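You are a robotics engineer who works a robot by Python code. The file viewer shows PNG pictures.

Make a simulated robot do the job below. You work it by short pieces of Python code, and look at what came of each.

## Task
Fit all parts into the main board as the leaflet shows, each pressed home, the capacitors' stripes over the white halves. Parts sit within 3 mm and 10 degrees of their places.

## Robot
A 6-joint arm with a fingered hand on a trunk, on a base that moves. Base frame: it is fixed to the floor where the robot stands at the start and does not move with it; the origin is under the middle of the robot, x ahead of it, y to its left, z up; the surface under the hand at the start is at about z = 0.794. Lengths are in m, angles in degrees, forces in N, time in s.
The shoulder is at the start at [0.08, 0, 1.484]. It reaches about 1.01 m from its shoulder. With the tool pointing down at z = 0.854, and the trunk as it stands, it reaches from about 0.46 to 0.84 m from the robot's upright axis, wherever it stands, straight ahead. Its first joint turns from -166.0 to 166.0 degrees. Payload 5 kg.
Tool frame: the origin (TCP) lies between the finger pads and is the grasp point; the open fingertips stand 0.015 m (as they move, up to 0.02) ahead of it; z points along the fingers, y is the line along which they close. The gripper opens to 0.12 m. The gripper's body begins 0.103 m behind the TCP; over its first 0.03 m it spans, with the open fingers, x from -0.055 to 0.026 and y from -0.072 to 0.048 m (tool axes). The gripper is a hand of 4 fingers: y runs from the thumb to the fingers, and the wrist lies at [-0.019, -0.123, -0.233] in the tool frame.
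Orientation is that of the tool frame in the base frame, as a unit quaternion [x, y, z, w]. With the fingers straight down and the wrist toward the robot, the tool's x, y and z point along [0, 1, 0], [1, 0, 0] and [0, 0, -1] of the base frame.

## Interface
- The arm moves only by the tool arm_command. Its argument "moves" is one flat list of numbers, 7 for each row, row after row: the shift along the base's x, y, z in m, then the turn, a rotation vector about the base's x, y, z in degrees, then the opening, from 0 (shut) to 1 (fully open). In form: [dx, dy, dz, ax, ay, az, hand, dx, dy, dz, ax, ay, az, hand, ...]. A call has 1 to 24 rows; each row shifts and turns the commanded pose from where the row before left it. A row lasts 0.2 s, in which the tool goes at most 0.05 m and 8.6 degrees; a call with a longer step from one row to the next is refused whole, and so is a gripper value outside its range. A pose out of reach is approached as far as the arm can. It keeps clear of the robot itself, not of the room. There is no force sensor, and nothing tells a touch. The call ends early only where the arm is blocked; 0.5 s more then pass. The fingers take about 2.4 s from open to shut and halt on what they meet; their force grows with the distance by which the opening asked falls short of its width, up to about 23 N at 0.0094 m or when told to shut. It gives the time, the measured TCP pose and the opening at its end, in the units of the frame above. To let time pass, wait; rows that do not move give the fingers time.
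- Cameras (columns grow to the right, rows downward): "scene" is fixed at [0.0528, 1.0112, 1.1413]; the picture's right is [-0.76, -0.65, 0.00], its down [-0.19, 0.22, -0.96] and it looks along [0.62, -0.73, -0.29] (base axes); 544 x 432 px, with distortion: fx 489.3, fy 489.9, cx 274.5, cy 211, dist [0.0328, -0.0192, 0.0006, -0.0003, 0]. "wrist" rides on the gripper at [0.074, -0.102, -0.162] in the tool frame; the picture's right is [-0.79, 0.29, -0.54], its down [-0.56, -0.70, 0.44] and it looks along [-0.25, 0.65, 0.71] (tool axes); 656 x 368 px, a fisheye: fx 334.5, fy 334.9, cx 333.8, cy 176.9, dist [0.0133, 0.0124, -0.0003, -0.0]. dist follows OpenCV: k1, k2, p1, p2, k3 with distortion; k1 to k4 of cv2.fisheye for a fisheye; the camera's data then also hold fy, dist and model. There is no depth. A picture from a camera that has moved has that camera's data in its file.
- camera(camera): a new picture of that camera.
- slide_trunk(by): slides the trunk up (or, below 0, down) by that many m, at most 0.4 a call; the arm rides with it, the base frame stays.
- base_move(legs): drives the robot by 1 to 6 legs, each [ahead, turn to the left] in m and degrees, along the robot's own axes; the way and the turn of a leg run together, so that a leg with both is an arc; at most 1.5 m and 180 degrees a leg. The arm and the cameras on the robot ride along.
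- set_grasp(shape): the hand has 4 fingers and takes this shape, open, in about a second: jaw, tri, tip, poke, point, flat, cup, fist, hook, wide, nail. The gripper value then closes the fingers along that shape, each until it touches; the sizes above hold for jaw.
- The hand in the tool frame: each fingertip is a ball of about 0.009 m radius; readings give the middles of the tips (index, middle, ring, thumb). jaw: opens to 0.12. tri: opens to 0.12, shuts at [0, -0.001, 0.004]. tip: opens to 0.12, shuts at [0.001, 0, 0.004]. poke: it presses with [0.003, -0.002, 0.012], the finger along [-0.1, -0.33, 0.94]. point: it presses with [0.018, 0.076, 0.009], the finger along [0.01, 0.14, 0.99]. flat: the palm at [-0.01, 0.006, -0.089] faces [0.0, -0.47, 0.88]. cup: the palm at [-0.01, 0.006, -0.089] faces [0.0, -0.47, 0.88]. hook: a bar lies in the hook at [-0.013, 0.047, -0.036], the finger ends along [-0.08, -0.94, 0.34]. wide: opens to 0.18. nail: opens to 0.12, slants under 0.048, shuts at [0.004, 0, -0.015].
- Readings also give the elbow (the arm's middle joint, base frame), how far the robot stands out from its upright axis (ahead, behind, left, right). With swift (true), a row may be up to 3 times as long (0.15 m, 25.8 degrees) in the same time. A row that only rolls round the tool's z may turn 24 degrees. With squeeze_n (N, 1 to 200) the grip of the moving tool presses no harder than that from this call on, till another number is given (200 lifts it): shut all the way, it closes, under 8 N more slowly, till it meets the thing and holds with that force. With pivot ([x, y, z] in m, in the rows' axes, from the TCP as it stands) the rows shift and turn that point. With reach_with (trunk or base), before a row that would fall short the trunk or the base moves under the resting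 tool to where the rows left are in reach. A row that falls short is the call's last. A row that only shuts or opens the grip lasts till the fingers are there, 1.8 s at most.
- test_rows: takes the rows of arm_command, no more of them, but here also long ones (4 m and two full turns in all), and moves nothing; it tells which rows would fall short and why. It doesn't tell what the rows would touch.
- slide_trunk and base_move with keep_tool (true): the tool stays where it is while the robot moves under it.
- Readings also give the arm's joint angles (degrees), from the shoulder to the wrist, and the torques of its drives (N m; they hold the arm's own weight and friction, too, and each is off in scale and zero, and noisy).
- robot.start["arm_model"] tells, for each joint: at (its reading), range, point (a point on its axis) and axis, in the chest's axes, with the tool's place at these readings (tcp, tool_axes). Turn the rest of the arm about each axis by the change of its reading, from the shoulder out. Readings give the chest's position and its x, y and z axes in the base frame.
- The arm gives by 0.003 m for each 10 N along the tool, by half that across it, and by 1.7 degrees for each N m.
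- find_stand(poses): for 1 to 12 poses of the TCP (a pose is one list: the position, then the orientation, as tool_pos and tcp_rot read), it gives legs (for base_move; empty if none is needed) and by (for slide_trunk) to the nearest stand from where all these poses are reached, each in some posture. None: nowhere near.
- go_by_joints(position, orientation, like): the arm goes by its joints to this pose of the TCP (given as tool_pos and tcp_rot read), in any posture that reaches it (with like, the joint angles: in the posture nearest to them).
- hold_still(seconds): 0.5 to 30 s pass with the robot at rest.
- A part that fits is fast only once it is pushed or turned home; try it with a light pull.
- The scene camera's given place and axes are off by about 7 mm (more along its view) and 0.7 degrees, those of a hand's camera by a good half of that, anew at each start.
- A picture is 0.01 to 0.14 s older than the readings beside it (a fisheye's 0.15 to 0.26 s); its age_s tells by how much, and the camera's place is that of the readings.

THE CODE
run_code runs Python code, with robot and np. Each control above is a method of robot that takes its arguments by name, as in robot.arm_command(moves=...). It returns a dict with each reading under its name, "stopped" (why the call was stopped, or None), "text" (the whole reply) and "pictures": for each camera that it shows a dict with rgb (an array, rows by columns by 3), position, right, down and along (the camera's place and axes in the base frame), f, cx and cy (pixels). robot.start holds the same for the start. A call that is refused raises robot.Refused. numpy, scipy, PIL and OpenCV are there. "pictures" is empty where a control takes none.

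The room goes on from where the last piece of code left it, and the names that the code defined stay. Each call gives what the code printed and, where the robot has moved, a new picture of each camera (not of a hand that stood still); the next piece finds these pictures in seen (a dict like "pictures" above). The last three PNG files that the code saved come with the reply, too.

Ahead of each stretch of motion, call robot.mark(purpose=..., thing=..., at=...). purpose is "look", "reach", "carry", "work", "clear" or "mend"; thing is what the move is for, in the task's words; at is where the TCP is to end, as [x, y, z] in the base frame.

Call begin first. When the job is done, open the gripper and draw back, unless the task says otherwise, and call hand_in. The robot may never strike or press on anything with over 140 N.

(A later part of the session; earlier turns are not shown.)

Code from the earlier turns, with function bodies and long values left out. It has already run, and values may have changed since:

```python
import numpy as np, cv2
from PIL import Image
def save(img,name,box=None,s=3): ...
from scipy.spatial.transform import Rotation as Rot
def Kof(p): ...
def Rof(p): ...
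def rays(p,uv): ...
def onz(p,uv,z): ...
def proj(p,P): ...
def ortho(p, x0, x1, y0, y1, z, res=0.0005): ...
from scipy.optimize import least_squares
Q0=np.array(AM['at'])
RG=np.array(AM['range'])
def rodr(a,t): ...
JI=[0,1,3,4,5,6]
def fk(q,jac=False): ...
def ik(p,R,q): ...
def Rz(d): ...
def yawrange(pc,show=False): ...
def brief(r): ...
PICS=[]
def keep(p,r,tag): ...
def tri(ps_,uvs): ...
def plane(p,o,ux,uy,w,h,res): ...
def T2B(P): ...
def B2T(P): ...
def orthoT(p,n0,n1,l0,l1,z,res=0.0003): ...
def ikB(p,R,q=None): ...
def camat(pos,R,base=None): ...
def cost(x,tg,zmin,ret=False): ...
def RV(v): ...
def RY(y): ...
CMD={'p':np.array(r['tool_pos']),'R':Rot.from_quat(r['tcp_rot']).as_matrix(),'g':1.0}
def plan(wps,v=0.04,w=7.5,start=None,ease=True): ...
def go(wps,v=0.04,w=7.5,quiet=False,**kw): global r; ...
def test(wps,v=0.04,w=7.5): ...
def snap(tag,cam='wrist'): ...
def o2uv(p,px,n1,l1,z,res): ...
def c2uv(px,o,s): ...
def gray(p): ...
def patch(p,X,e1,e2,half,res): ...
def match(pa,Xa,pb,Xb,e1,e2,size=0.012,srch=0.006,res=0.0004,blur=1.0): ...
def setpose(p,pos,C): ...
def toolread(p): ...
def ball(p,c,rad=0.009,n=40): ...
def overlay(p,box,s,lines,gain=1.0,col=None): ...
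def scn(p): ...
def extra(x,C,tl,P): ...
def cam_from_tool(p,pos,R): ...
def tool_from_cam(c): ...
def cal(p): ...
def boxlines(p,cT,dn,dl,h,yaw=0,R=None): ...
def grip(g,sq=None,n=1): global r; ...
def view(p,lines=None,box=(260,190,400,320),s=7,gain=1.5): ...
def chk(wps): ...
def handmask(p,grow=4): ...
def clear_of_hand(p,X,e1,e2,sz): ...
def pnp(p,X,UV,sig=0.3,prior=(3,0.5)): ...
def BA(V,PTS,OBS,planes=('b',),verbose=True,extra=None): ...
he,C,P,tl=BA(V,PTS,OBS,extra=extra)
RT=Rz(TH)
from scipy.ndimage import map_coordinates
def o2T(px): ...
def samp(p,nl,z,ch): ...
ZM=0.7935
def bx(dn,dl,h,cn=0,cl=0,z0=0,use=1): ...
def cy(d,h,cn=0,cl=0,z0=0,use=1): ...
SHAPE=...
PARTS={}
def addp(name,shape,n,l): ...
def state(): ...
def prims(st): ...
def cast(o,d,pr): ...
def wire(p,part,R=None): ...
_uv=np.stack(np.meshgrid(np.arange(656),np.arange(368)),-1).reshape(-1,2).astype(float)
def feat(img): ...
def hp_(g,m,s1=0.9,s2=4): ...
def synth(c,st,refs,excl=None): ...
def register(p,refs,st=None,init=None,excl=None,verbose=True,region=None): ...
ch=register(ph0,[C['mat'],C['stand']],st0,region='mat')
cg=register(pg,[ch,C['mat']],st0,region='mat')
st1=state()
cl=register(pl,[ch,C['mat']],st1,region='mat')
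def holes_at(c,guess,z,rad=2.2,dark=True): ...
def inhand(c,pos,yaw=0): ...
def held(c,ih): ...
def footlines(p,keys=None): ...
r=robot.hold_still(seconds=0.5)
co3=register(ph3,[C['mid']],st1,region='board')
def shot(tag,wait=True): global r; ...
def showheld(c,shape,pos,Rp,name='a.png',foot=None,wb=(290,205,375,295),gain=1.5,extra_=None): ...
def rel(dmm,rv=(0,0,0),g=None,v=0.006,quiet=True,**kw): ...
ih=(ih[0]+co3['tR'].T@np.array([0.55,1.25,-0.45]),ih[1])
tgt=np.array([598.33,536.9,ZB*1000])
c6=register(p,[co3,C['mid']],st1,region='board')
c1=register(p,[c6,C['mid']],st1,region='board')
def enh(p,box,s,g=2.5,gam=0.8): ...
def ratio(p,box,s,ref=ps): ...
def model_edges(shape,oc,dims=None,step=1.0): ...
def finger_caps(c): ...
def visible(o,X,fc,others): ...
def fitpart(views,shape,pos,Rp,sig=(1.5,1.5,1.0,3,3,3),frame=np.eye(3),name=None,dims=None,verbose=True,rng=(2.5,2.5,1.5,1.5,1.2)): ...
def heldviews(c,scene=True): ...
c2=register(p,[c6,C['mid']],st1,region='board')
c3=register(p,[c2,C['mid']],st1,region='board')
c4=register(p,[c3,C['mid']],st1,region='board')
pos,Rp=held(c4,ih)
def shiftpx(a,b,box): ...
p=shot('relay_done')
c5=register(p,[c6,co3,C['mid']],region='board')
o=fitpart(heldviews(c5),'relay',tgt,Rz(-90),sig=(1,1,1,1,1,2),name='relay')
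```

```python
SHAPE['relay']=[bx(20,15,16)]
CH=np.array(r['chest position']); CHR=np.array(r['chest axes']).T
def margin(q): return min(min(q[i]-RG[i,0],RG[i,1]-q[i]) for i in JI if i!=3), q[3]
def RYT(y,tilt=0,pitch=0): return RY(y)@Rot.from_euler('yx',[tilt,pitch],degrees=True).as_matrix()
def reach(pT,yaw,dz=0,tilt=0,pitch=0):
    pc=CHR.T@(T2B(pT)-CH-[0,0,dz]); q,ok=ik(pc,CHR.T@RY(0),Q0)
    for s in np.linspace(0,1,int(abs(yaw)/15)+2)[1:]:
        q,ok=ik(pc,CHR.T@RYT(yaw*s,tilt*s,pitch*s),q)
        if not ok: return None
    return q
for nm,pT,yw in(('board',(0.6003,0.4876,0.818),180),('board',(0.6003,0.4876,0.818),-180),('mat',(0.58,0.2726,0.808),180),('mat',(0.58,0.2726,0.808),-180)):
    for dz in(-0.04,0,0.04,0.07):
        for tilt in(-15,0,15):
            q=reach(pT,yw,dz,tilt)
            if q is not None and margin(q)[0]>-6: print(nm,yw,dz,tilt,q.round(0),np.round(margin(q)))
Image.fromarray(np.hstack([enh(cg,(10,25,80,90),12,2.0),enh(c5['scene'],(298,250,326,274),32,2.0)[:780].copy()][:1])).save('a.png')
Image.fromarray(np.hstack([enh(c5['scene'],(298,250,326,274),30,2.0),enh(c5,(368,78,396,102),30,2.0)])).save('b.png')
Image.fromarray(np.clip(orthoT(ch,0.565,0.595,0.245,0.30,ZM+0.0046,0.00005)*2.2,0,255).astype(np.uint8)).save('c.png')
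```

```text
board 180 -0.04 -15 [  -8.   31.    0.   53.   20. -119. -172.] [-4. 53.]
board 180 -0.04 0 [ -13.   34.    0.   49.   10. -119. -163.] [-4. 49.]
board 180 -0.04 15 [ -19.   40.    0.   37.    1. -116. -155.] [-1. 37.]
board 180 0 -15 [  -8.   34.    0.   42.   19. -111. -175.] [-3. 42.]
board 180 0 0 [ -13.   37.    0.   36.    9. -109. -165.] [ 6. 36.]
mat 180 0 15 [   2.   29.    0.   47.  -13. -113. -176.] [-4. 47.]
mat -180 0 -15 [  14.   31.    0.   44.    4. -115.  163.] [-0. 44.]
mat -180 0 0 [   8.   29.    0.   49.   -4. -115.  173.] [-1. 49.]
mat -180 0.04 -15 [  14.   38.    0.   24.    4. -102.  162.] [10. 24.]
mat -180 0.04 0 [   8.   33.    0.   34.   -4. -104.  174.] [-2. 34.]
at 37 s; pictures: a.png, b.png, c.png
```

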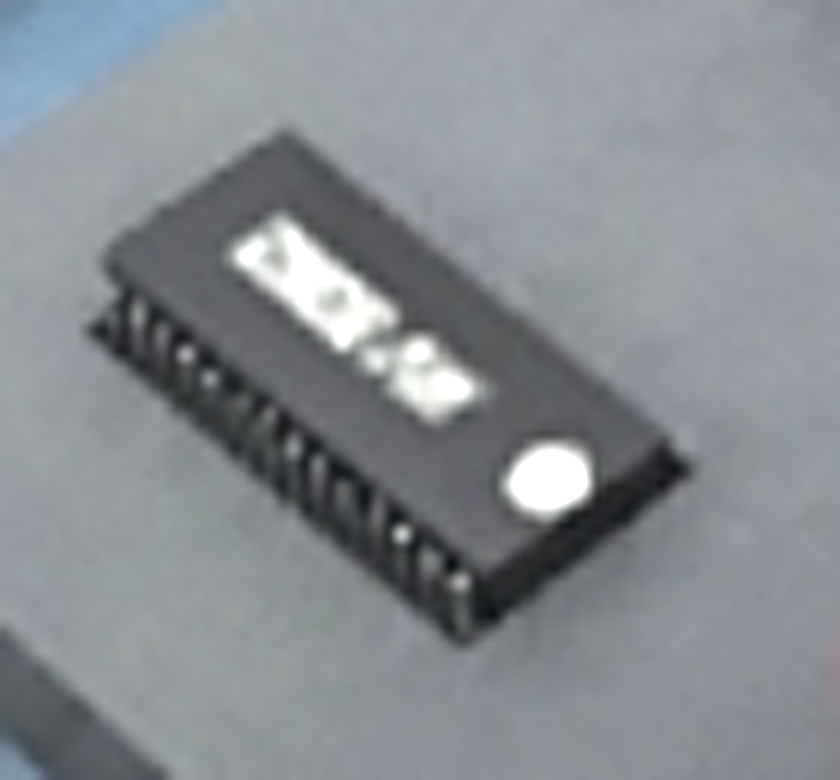

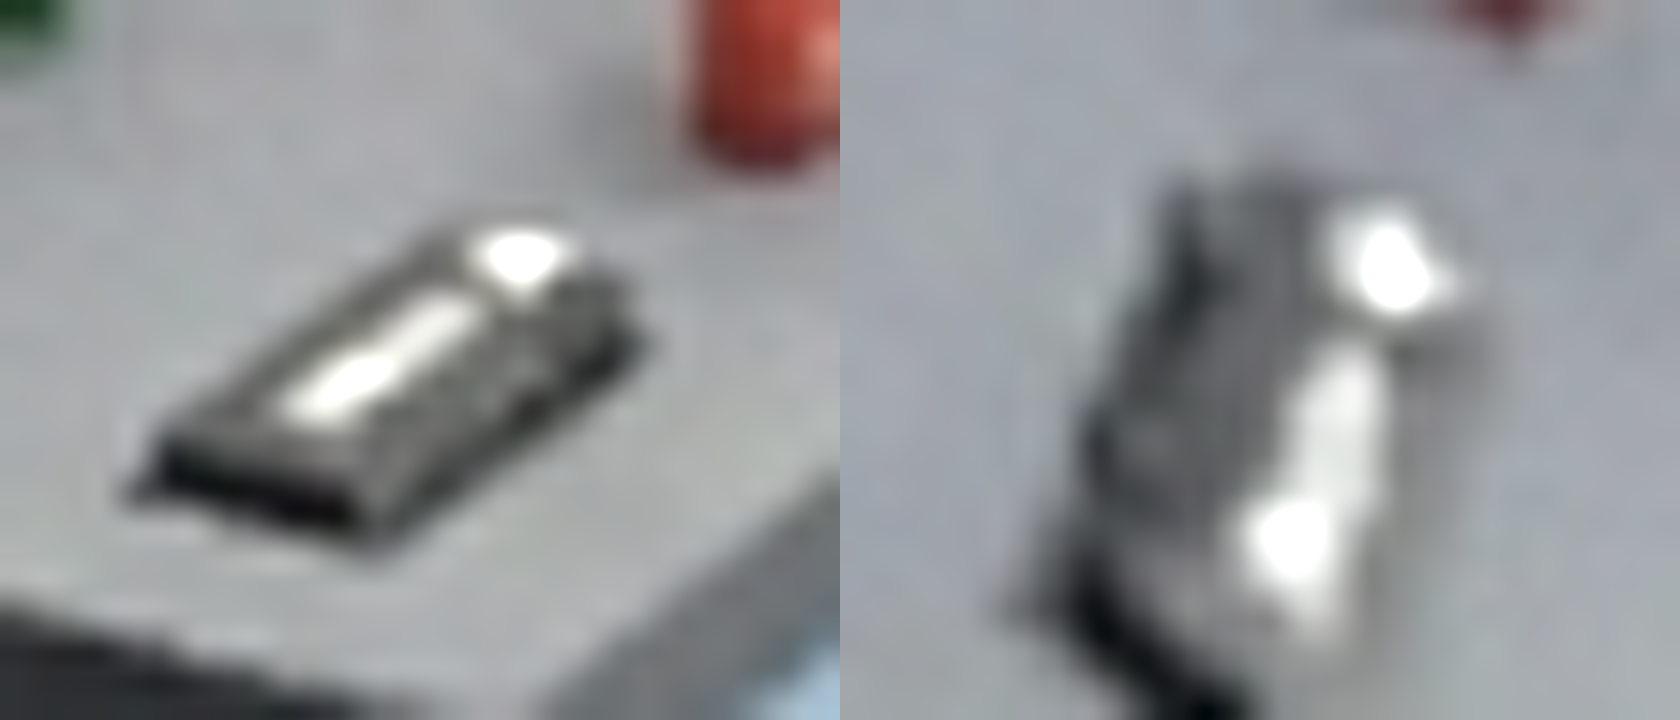

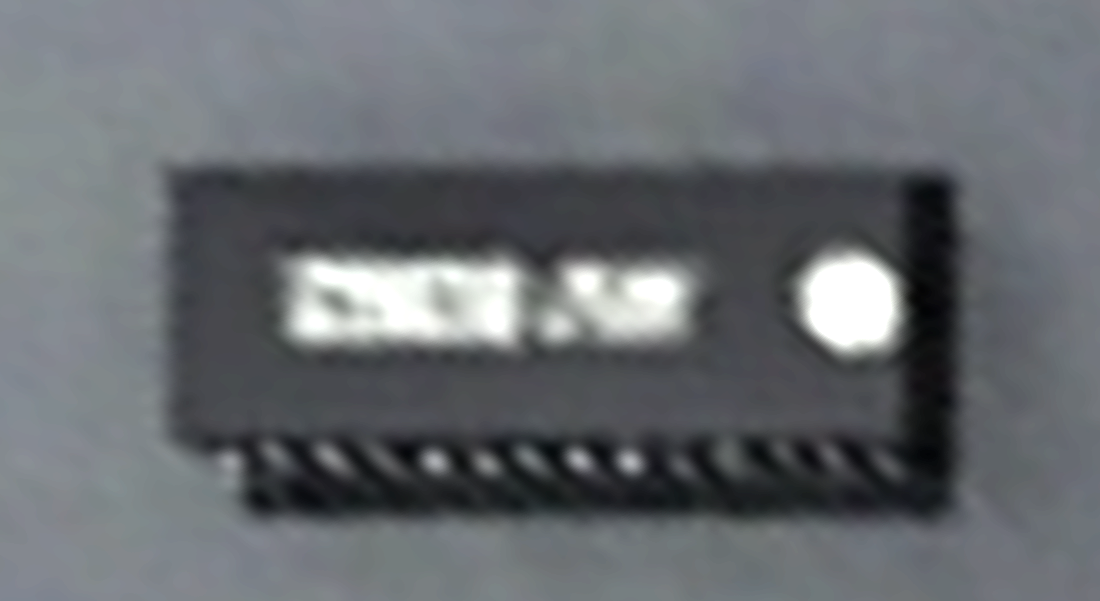

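```python
SHAPE['ic']=[bx(13.5,37,4.6),bx(15.6,34.5,2.5,use=0)]
PARTS['ic']['p'][:2]=[579.9,273.2]
for rf in (C['mat'],C['stand'],C['mid'],ch,cg,cl,co3,c6,c5): rf['state']['ic']['p'][:2]=[579.9,273.2]
for dz in(0,0.015):
    for pT,yw in(((.58,.273,.83),0),((.60,.35,.83),70),((.61,.40,.83),110),((.615,.44,.83),140),((.61,.47,.83),160),((.6003,.4876,.83),180),((.6003,.4876,.814),180),((.6003,.4876,.84),180)):
        q=reach(pT,yw,dz); print(dz,pT,yw,None if q is None else (q.round(0),np.round(margin(q))))
OFFS=[]
def logoff(c):
    yaw=np.degrees(np.arctan2(c['tR'][1,1],c['tR'][0,1])); OFFS.append((c['tp'].copy(),yaw,c['tp']-B2T(c['cmd'][0])*1000))
for c in(cg,co3,c6,c5): logoff(c)
def offrow(p,yaw):
    c,s=np.cos(np.radians(yaw)),np.sin(np.radians(yaw)); l=(p[1]-300)/250; n=(p[0]-650)/100
    return np.array([1,l,0.4*n,0.7*c,0.7*s])
def offset(p,yaw):
    A=np.array([offrow(o[0],o[1]) for o in OFFS]); Y=np.array([o[2] for o in OFFS])
    W_=np.linalg.solve(A.T@A+0.15*np.eye(5),A.T@Y); return offrow(p,yaw)@W_
def wp(pmm,yaw,g,v=0.04): return ((np.array(pmm,float)-offset(pmm,yaw))/1000,RY(yaw),g,v)
REFS={'mat':[C['mat'],C['stand'],ch],'board':[C['mid'],co3,c5]}
def look(tag,region,wait=True,log=True,nref=3,excl=None,keepref=False):
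    p=shot(tag,wait); c0=cal(p)
    sc_=lambda rf:np.linalg.norm(rf['position']-c0['position'])+0.1*np.linalg.norm(Rof(rf)-Rof(c0))
    refs=sorted(REFS[region],key=sc_)[:nref]; base=C['mat'] if region=='mat' else C['mid']
    if not any(x is base for x in refs): refs.append(base)
    c=register(p,refs,region=region,excl=excl)
    if log: logoff(c)
    if keepref: REFS[region].append(c)
    return c
robot.mark(purpose='reach',thing='chip',at=[float(x) for x in T2B((0.58,0.273,0.807))])
W=[wp((585,310,850),-12,0.25),wp((579.9,273.2,828),0,0.25,0.025)]
chk(W); go(W); c=look('ic_hover','mat',keepref=True)
o=fitpart(heldviews(c),'ic',PARTS['ic']['p'],np.eye(3),sig=(1,1,.5,.3,.3,1),name='ic'); print(o[0].round(2),c['tips'])
showheld(c,'ic',PARTS['ic']['p'],np.eye(3),wb=(260,205,375,315),gain=2)
```

```text
0 (0.58, 0.273, 0.83) 0 (array([ 20.,  -8.,   0., 102.,  13., -59., -21.]), array([ 56., 102.]))
0 (0.6, 0.35, 0.83) 70 (array([ 18.,   9.,   0.,  83.,  37., -90., -86.]), array([25., 83.]))
0 (0.61, 0.4, 0.83) 110 (array([   8.,   22.,    0.,   65.,   33., -103., -114.]), array([12., 65.]))
0 (0.615, 0.44, 0.83) 140 (array([  -1.,   31.,    0.,   50.,   25., -108., -136.]), array([ 7., 50.]))
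0 (0.61, 0.47, 0.83) 160 (array([  -7.,   35.,    0.,   43.,   18., -110., -150.]), array([ 5., 43.]))
0 (0.6003, 0.4876, 0.83) 180 (array([ -13.,   36.,    0.,   41.,   10., -113., -164.]), array([ 2., 41.]))
0 (0.6003, 0.4876, 0.814) 180 (array([ -13.,   38.,    0.,   34.,    9., -108., -165.]), array([ 7., 34.]))
0 (0.6003, 0.4876, 0.84) 180 (array([ -13.,   35.,    0.,   44.,   10., -115., -164.]), array([-0., 44.]))
0.015 (0.58, 0.273, 0.83) 0 (array([ 20.,  -8.,   0., 100.,  13., -57., -22.]), array([ 58., 100.]))
0.015 (0.6, 0.35, 0.83) 70 (array([ 18.,   9.,   0.,  80.,  37., -88., -88.]), array([27., 80.]))
0.015 (0.61, 0.4, 0.83) 110 (array([   8.,   22.,    0.,   62.,   33., -101., -116.]), array([14., 62.]))
0.015 (0.615, 0.44, 0.83) 140 (array([  -1.,   32.,    0.,   45.,   25., -105., -137.]), array([10., 45.]))
0.015 (0.61, 0.47, 0.83) 160 (array([  -7.,   36.,    0.,   37.,   18., -106., -151.]), array([ 9., 37.]))
0.015 (0.6003, 0.4876, 0.83) 180 (array([ -13.,   38.,    0.,   35.,    9., -108., -165.]), array([ 7., 35.]))
0.015 (0.6003, 0.4876, 0.814) 180 (array([ -13.,   41.,    0.,   26.,    9., -102., -166.]), array([ 6., 26.]))
0.015 (0.6003, 0.4876, 0.84) 180 (array([ -13.,   36.,    0.,   39.,   10., -111., -165.]), array([ 4., 39.]))
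ik ok True lo [ -34.  -10.    0.   70.  -37. -111.  -22.] hi [ 20.  21.   0. 107.  13. -59. 118.]
t 40.4 T [0.5805 0.2714 0.8308] err mm [ 0.4 -0.7  0.9] deg [0.1  0.24 0.23] w 0.03 tau [0.83, 8.08, -2.5, 12.92, 0.74, 1.49, 0.15]
ic_hover ncc 0.83 n 8435 last 2.35 tool [579.37 271.06 832.48] vis-cmd [-0.75 -1.07  2.61] deg [1.72 1.49 0.73]
fit [ 0.46 -0.15 -0.44 -0.13 -0.09 -0.34] +- [0.15 0.13 0.27 0.28 0.29 0.36] n [98, 100] cost 27.5
[580.37 273.05 793.06] [[0.0013, 0.0236, 0.0051], [-0.011, -0.0039, -0.0561], [-0.0328, -0.0085, -0.0652], [0.0005, -0.0251, 0.004]]
at 41 s; pictures: scene, wrist, a.png
```

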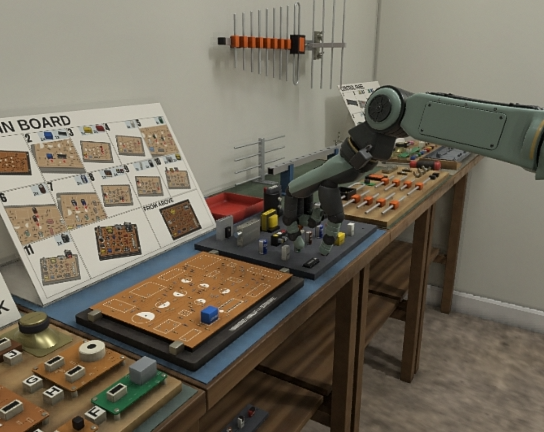

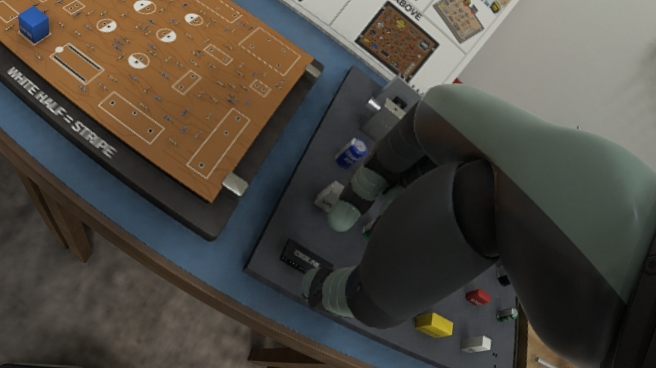

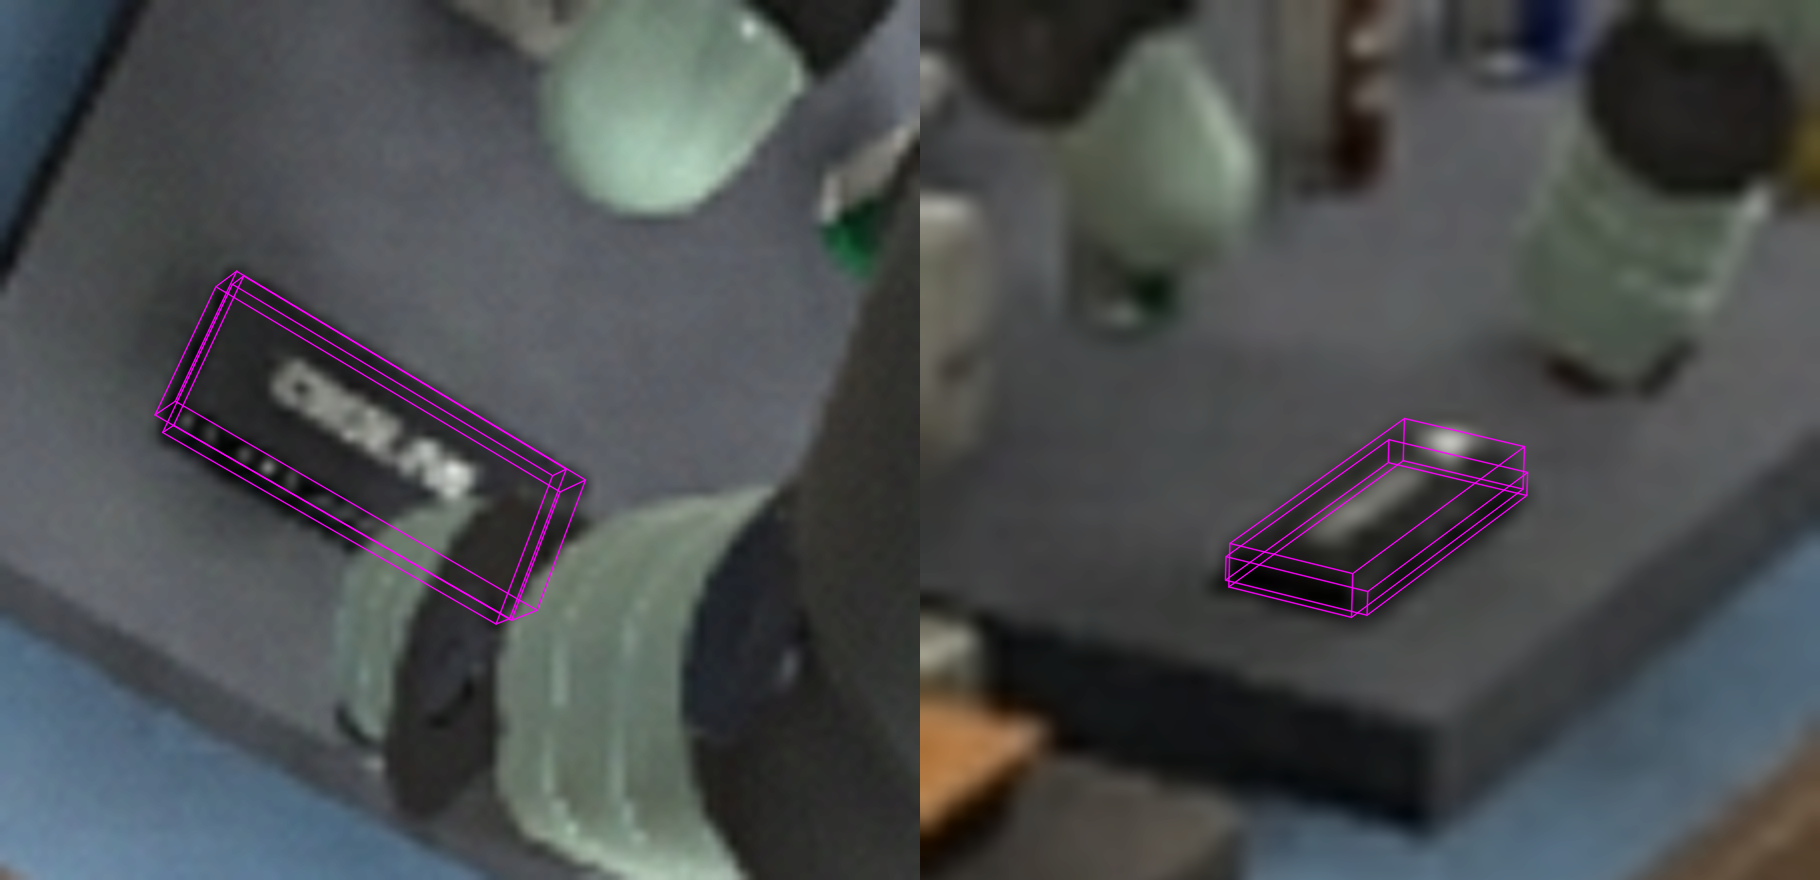

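```python
REFS['mat'].pop(); OFFS.pop(); pic=PICS[-1]
def register(p,refs,st=None,init=None,excl=None,verbose=True,region=None,rs=0.12):
    st=state() if st is None else st; cr=cal(p); c=cr if init is None else setpose(p,init['position'],Rof(init)); G=feat(p['rgb'])
    Rpri=Rot.from_rotvec(np.radians(T2B([0.15,0.05,0]))).as_matrix()@Rof(cr)
    for s1,s2,nit in((4,12,6),(2,7,6),(1.0,4,6),(0.9,4,5)):
        Sy,m,X,nm=synth(c,st,refs,excl)
        if region is not None:
            XT=B2T(X).reshape(368,656,3); m&=(XT[...,1]>0.33) if region=='board' else (XT[...,1]<0.33)
        A=hp_(Sy,m,s1,s2); gy,gx=np.gradient(A,axis=(0,1)); mm=cv2.erode(m.astype(np.uint8),np.ones((3,3),np.uint8))>0
        mag=(gx*gx+gy*gy).sum(2); mm&=mag>np.percentile(mag[mm],55); ii=np.nonzero(mm.ravel())[0]; Xi=X[ii]
        piv=c['position']; Rc=Rof(c); mk=lambda x:setpose(p,piv+x[:3]*1e-3,Rot.from_rotvec(np.radians(x[3:])).as_matrix()@Rc)
        u0=proj(c,Xi); Ju=np.stack([(proj(mk(np.eye(6)[k]*0.01),Xi)-u0)/0.01 for k in range(6)],-1)
        J=(gx.reshape(-1,3)[ii][:,:,None]*Ju[:,None,0,:]+gy.reshape(-1,3)[ii][:,:,None]*Ju[:,None,1,:]).reshape(-1,6); x=np.zeros(6); ja=np.nonzero(m.ravel())[0]
        x0=np.r_[(cr['position']-piv)*1000,np.degrees(Rot.from_matrix(Rpri@Rc.T).as_rotvec())]; Wp_=np.diag(1/np.array([3,3,3,rs,rs,rs*1.5])**2)
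        for it in range(nit):
            uv=_uv.astype(np.float32).copy(); uv[ja]=proj(mk(x),X[ja]); Wp=cv2.remap(G,uv[:,0].reshape(368,656),uv[:,1].reshape(368,656),cv2.INTER_LINEAR,borderMode=cv2.BORDER_REPLICATE)
            b=hp_(Wp,m,s1,s2).reshape(-1,3)[ii].ravel(); a=A.reshape(-1,3)[ii].ravel(); e=b-a; sg=1.48*np.median(np.abs(e))+1e-3; w=1/(1+(e/(3*sg))**2)
            k_=1/(sg*sg*400*s1*s1); H=(J*w[:,None]).T@J*k_; x-=np.linalg.solve(H+Wp_,(J*w[:,None]).T@e*k_+Wp_@(x-x0))
        c=mk(x)
    c['state']=st
    if excl is not None: c['excl']=excl
    tp,tR=tool_from_cam(c); c['tp']=B2T(tp)*1000; c['tR']=RT.T@tR
    ncc=np.sum(w*a*b)/np.sqrt(np.sum(w*a*a)*np.sum(w*b*b)); c['ncc']=ncc
    if verbose:
        s='%s ncc %.2f n %d last %.2f tool %s'%(p['tag'],ncc,len(ii),np.abs(x[:3]).max(),c['tp'].round(2))
        if 'cmd' in p: s+=' vis-cmd %s deg %s'%((c['tp']-B2T(p['cmd'][0])*1000).round(2),np.degrees(B2T(Rot.from_matrix(tR@p['cmd'][1].T).as_rotvec())).round(2))
        print(s)
    return c
cb=register(pic,[C['mid'],c5],region='board'); cm=register(pic,[C['stand'],C['mat'],C['mid']],region='mat'); ca=register(pic,[C['mid'],C['stand'],C['mat']])
for nm in('ic','white1','blue1','yellow','white2'):
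    o=fitpart([(cb,None,None)]+heldviews(cb)[1:],PARTS[nm]['shape'],PARTS[nm]['p'],np.eye(3),sig=(1.5,1.5,1.5,.1,.1,1),name=nm,verbose=False); print(nm,(o[0]-PARTS[nm]['p']).round(2))
L=footlines(cb)
for k,v in PARTS.items(): L+=wire(cb,v)
Image.fromarray(overlay(cb,(180,40,530,368),4,L,1.6)).save('a.png')
```

```text
ic_hover ncc 0.94 n 15036 last 0.02 tool [580.32 271.71 828.73] vis-cmd [ 0.2  -0.42 -1.14] deg [0.24 0.21 0.19]
ic_hover ncc 0.90 n 8409 last 0.07 tool [580.35 271.59 828.64] vis-cmd [ 0.23 -0.53 -1.23] deg [0.27 0.38 0.14]
ic_hover ncc 0.90 n 23835 last 0.04 tool [580.17 271.67 828.83] vis-cmd [ 0.06 -0.46 -1.03] deg [0.26 0.25 0.17]
ic [ 0.32  0.36 -0.58]
white1 [-0.81 -0.82  0.52]
blue1 [-0.12  0.43 -1.13]
yellow [ 0.48  0.24 -1.08]
white2 [0.36 0.46 0.12]
at 41 s; pictures: a.png
```

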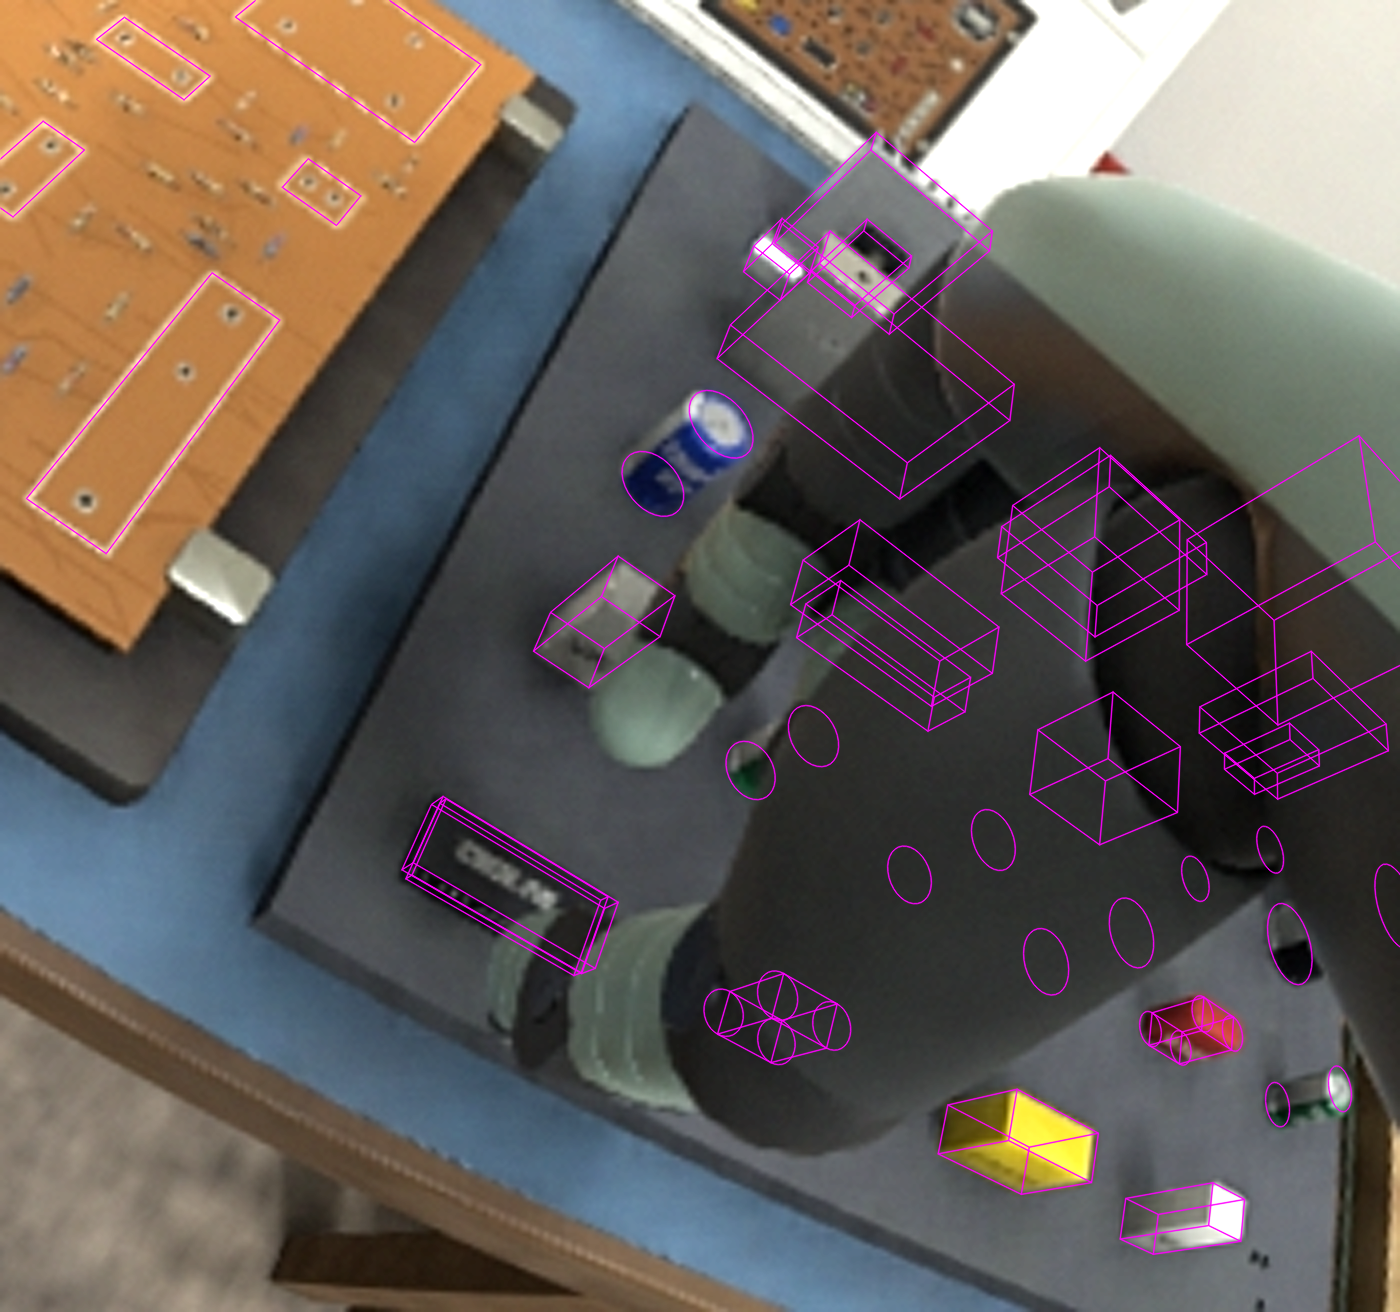

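```python
def look(tag,region=None,wait=True,log=True,nref=3,excl=None,keepref=False,st=None):
    p=shot(tag,wait); c0=cal(p)
    sc_=lambda rf:np.linalg.norm(rf['position']-c0['position'])+0.1*np.linalg.norm(Rof(rf)-Rof(c0))
    refs=sorted(REFS,key=sc_)[:nref]
    for base in(C['mid'],C['mat']):
        if not any(x is base for x in refs): refs.append(base)
    c=register(p,refs,region=region,excl=excl,st=st)
    if log: logoff(c)
    if keepref: REFS.append(c)
    return c
REFS=[C['mat'],C['stand'],ch,C['mid'],co3,c5,ca]; logoff(ca)
d=np.array([581.6,272.6,806.3])-ca['tp']
go([(B2T(CMD['p'])+np.r_[d[:2],-12]/1000,RY(0),0.25,0.012),(B2T(CMD['p'])+d/1000,RY(0),0.25,0.006)])
c=look('ic_down',log=False); print(c['tips'],r['joint torques'])
Image.fromarray(np.hstack([enh(c,(280,195,380,305),8,2.2),enh(c['scene'],(290,230,345,285),16,1.8)])).save('a.png')
```

```text
t 42.1 T [0.5828 0.2742 0.808 ] err mm [1.3 1.1 0.7] deg [0.25 0.06 0.16] w 0.0306 tau [1.22, 7.7, -3.14, 11.56, 0.6, 1.15, 0.15]
ic_down ncc 0.98 n 24433 last 0.03 tool [582.85 273.49 806.42] vis-cmd [ 1.31  0.43 -0.92] deg [0.24 0.15 0.13]
[[0.001, 0.0229, 0.0048], [-0.011, -0.0039, -0.0561], [-0.0328, -0.0085, -0.0652], [0.0005, -0.0251, 0.004]] [1.54, 7.43, -2.61, 10.89, 0.5, 1.05, 0.1]
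at 43 s; pictures: scene, wrist, a.png
```

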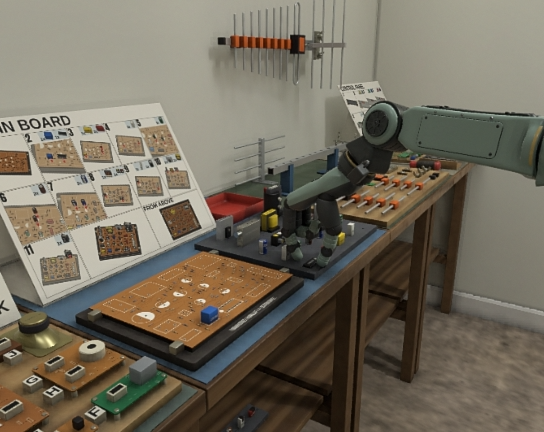

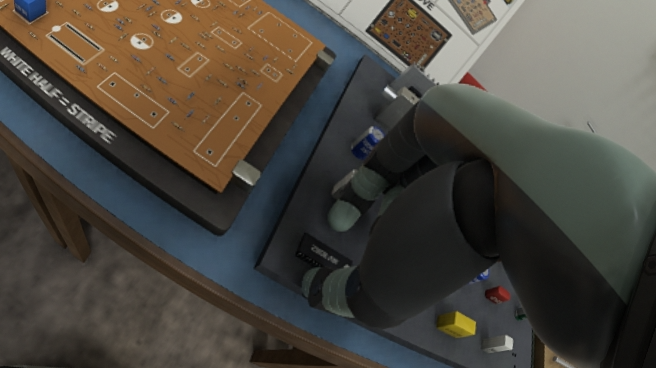

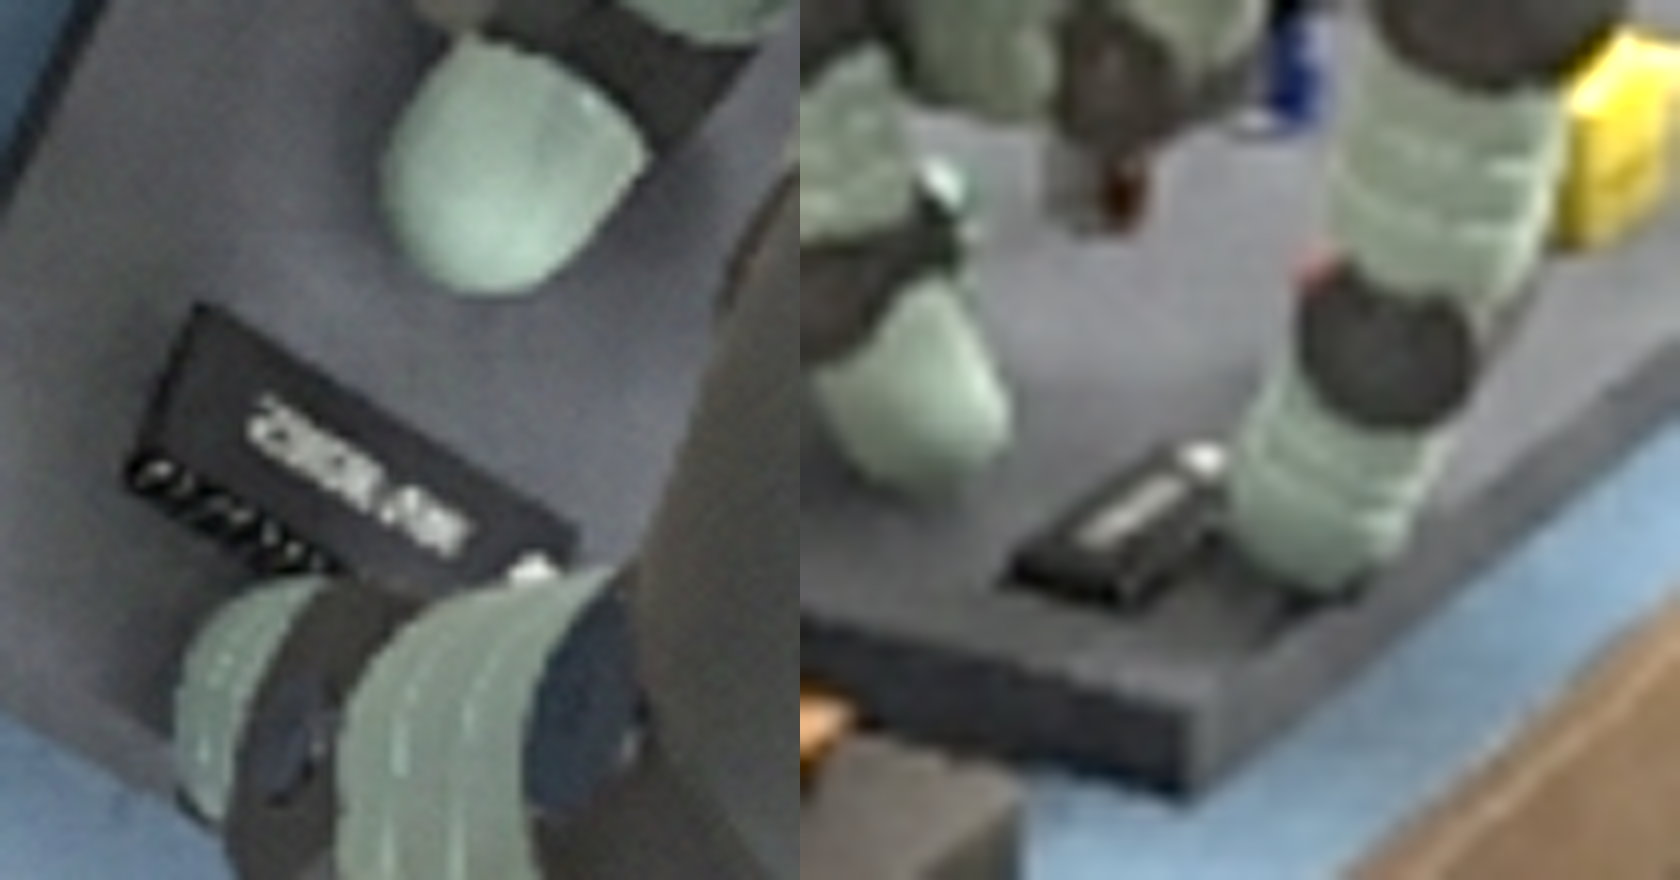

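```python
rel([-1.2,-0.6,-0.5],g=0.2)
grip(0.0,12); cg=look('ic_grip',wait=False,log=False); print(cg['tips'],r['joint torques'])
o=fitpart(heldviews(cg),'ic',PARTS['ic']['p'],np.eye(3),sig=(1,1,.5,2,1,2),name='ic'); print(o[0].round(2))
Image.fromarray(np.hstack([enh(cg,(280,195,380,305),8,2.2),enh(cg['scene'],(290,230,345,285),16,1.8)])).save('a.png')
```

```text
t 44.8 grip w 0.005 tips [0.0034, 0.0073, 0.0035] [0.001, -0.0095, 0.0024] err [0.9 1.8 0.1] None
ic_grip ncc 0.98 n 24751 last 0.03 tool [582.02 272.78 807.4 ] vis-cmd [1.68 0.32 0.56] deg [0.27 0.03 0.11]
[[0.0034, 0.0073, 0.0035], [-0.0112, -0.0034, -0.0582], [-0.0327, -0.008, -0.0679], [0.001, -0.0095, 0.0024]] [0.64, 7.38, -2.78, 11.13, 0.46, 0.91, 0.12]
fit [-0.19  0.2  -0.22 -1.21 -0.13  0.2 ] +- [0.36 0.16 0.41 1.37 0.96 1.09] n [43, 49] cost 7.8
[579.72 273.34 793.28]
at 45 s; pictures: scene, wrist, a.png
```

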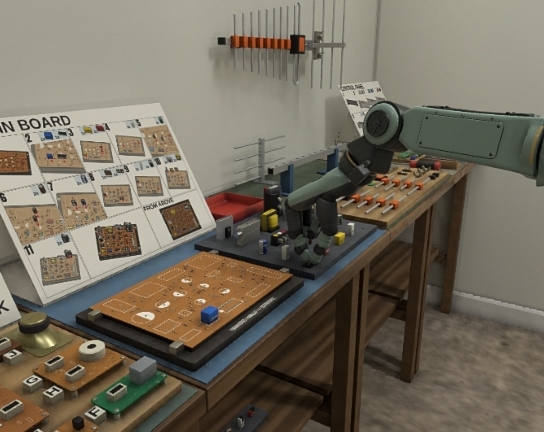

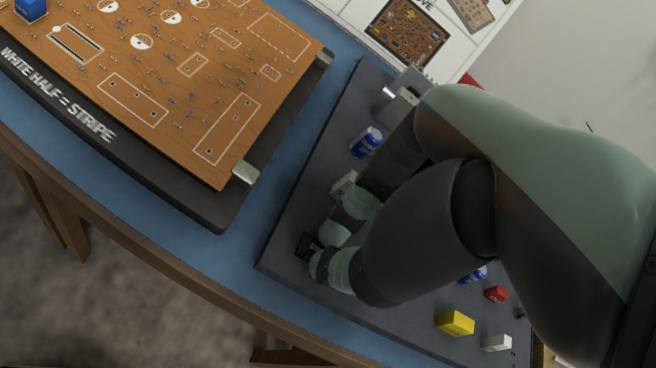

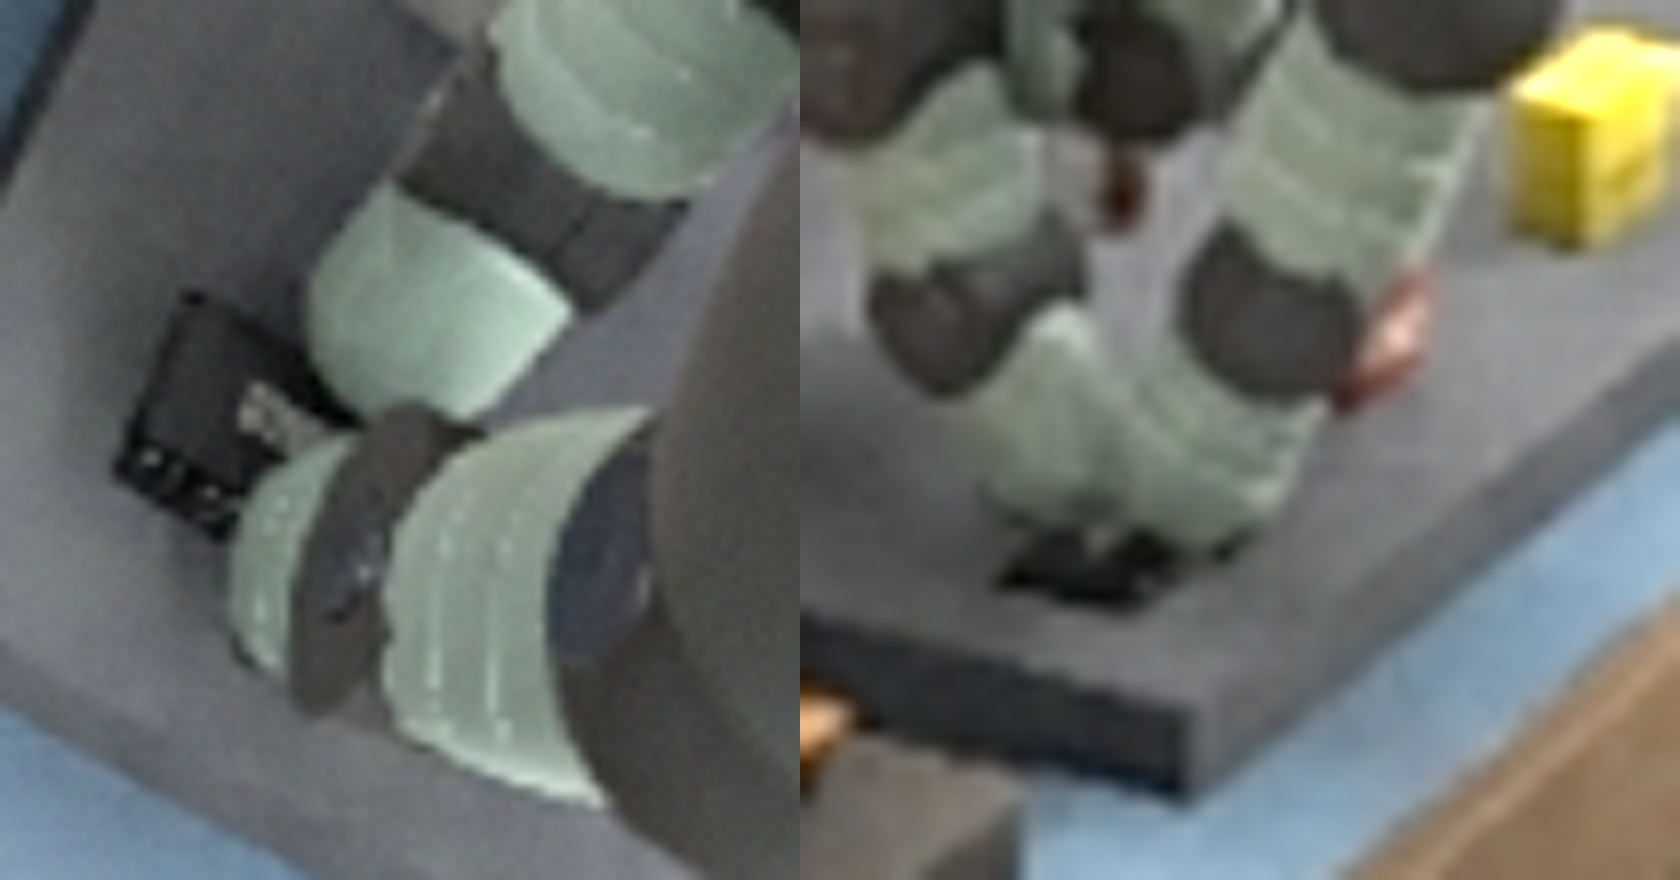

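```python
robot.mark(purpose='mend',thing='chip',at=[float(x) for x in T2B((0.581,0.273,0.804))])
grip(0.21)
rel([-0.3,0,-3.8],v=0.002)
c=look('ic_down2',log=False); print(c['tips'],r['joint torques'])
Image.fromarray(np.hstack([enh(c,(280,195,380,305),8,2.2),enh(c['scene'],(290,230,345,285),16,1.8)])).save('a.png')
```

```text
t 45.9 grip w 0.0284 tips [0.0016, 0.0225, 0.0055] [0.0004, -0.0237, 0.0031] err [ 0.5  0.7 -0.2] None
ic_down2 ncc 0.98 n 24451 last 0.03 tool [582.43 272.88 806.73] vis-cmd [2.39 0.42 3.69] deg [ 0.3  -0.43  0.14]
[[0.0002, 0.0214, 0.0047], [-0.0111, -0.0036, -0.0558], [-0.0333, -0.0083, -0.065], [-0.0003, -0.0233, 0.0026]] [1.27, 4.62, -2.5, 7.3, -0.05, 0.41, -0.02]
at 47 s; pictures: scene, wrist, a.png
```

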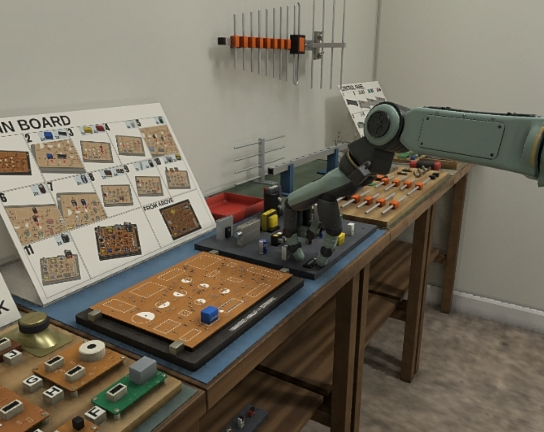

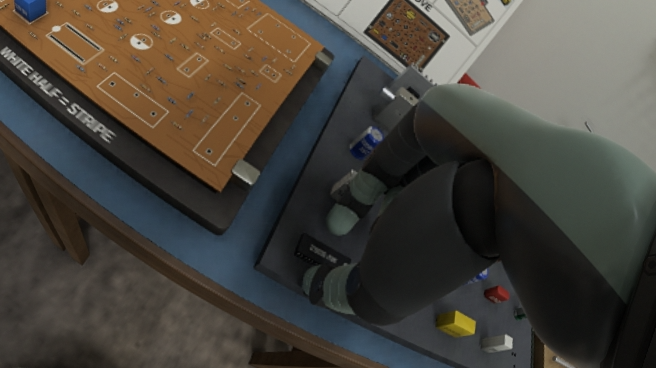

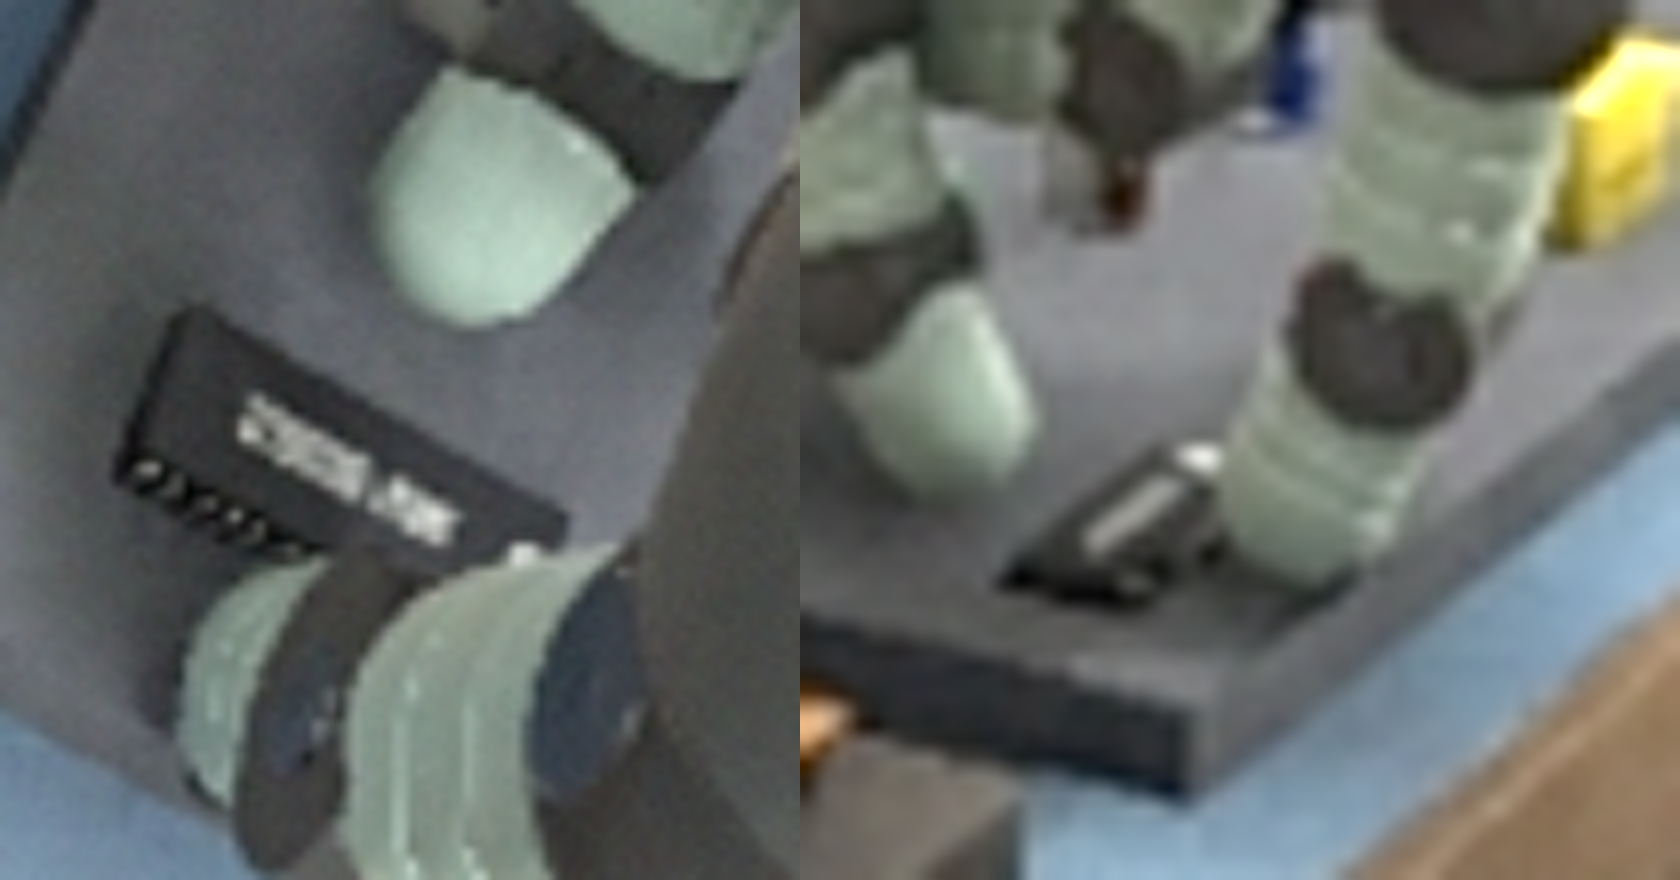

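```python
rel([-0.5,0,36],v=0.02)
r=robot.set_grasp(shape='nail'); CMD['g']=1.0; print(r['width'],r['fingertips'])
grip(0.215); c=look('ic_nail',log=True); print(c['tips'],r['joint torques'])
Image.fromarray(np.hstack([enh(c,(280,185,400,315),7,2.0),enh(c['scene'],(275,195,355,275),12,1.8)[:910]])).save('a.png')
```

```text
0.107 [[0.0001, 0.0652, 0.004], [-0.0124, -0.0046, -0.0558], [-0.0336, -0.0085, -0.0659], [-0.0001, -0.0679, 0.0028]]
t 51.9 grip w 0.0267 tips [0.0044, 0.022, -0.0144] [0.003, -0.0231, -0.018] err [0.8 1.  1.5] None
ic_nail ncc 0.98 n 26546 last 0.03 tool [580.59 273.93 838.78] vis-cmd [ 1.04  1.46 -0.25] deg [0.21 0.15 0.11]
[[0.0041, 0.0231, -0.0148], [-0.0104, -0.0051, -0.0567], [-0.0331, -0.0087, -0.0654], [0.003, -0.0231, -0.018]] [1.34, 8.21, -2.84, 12.24, 0.69, 1.48, 0.16]
at 52 s; pictures: scene, wrist, a.png
```

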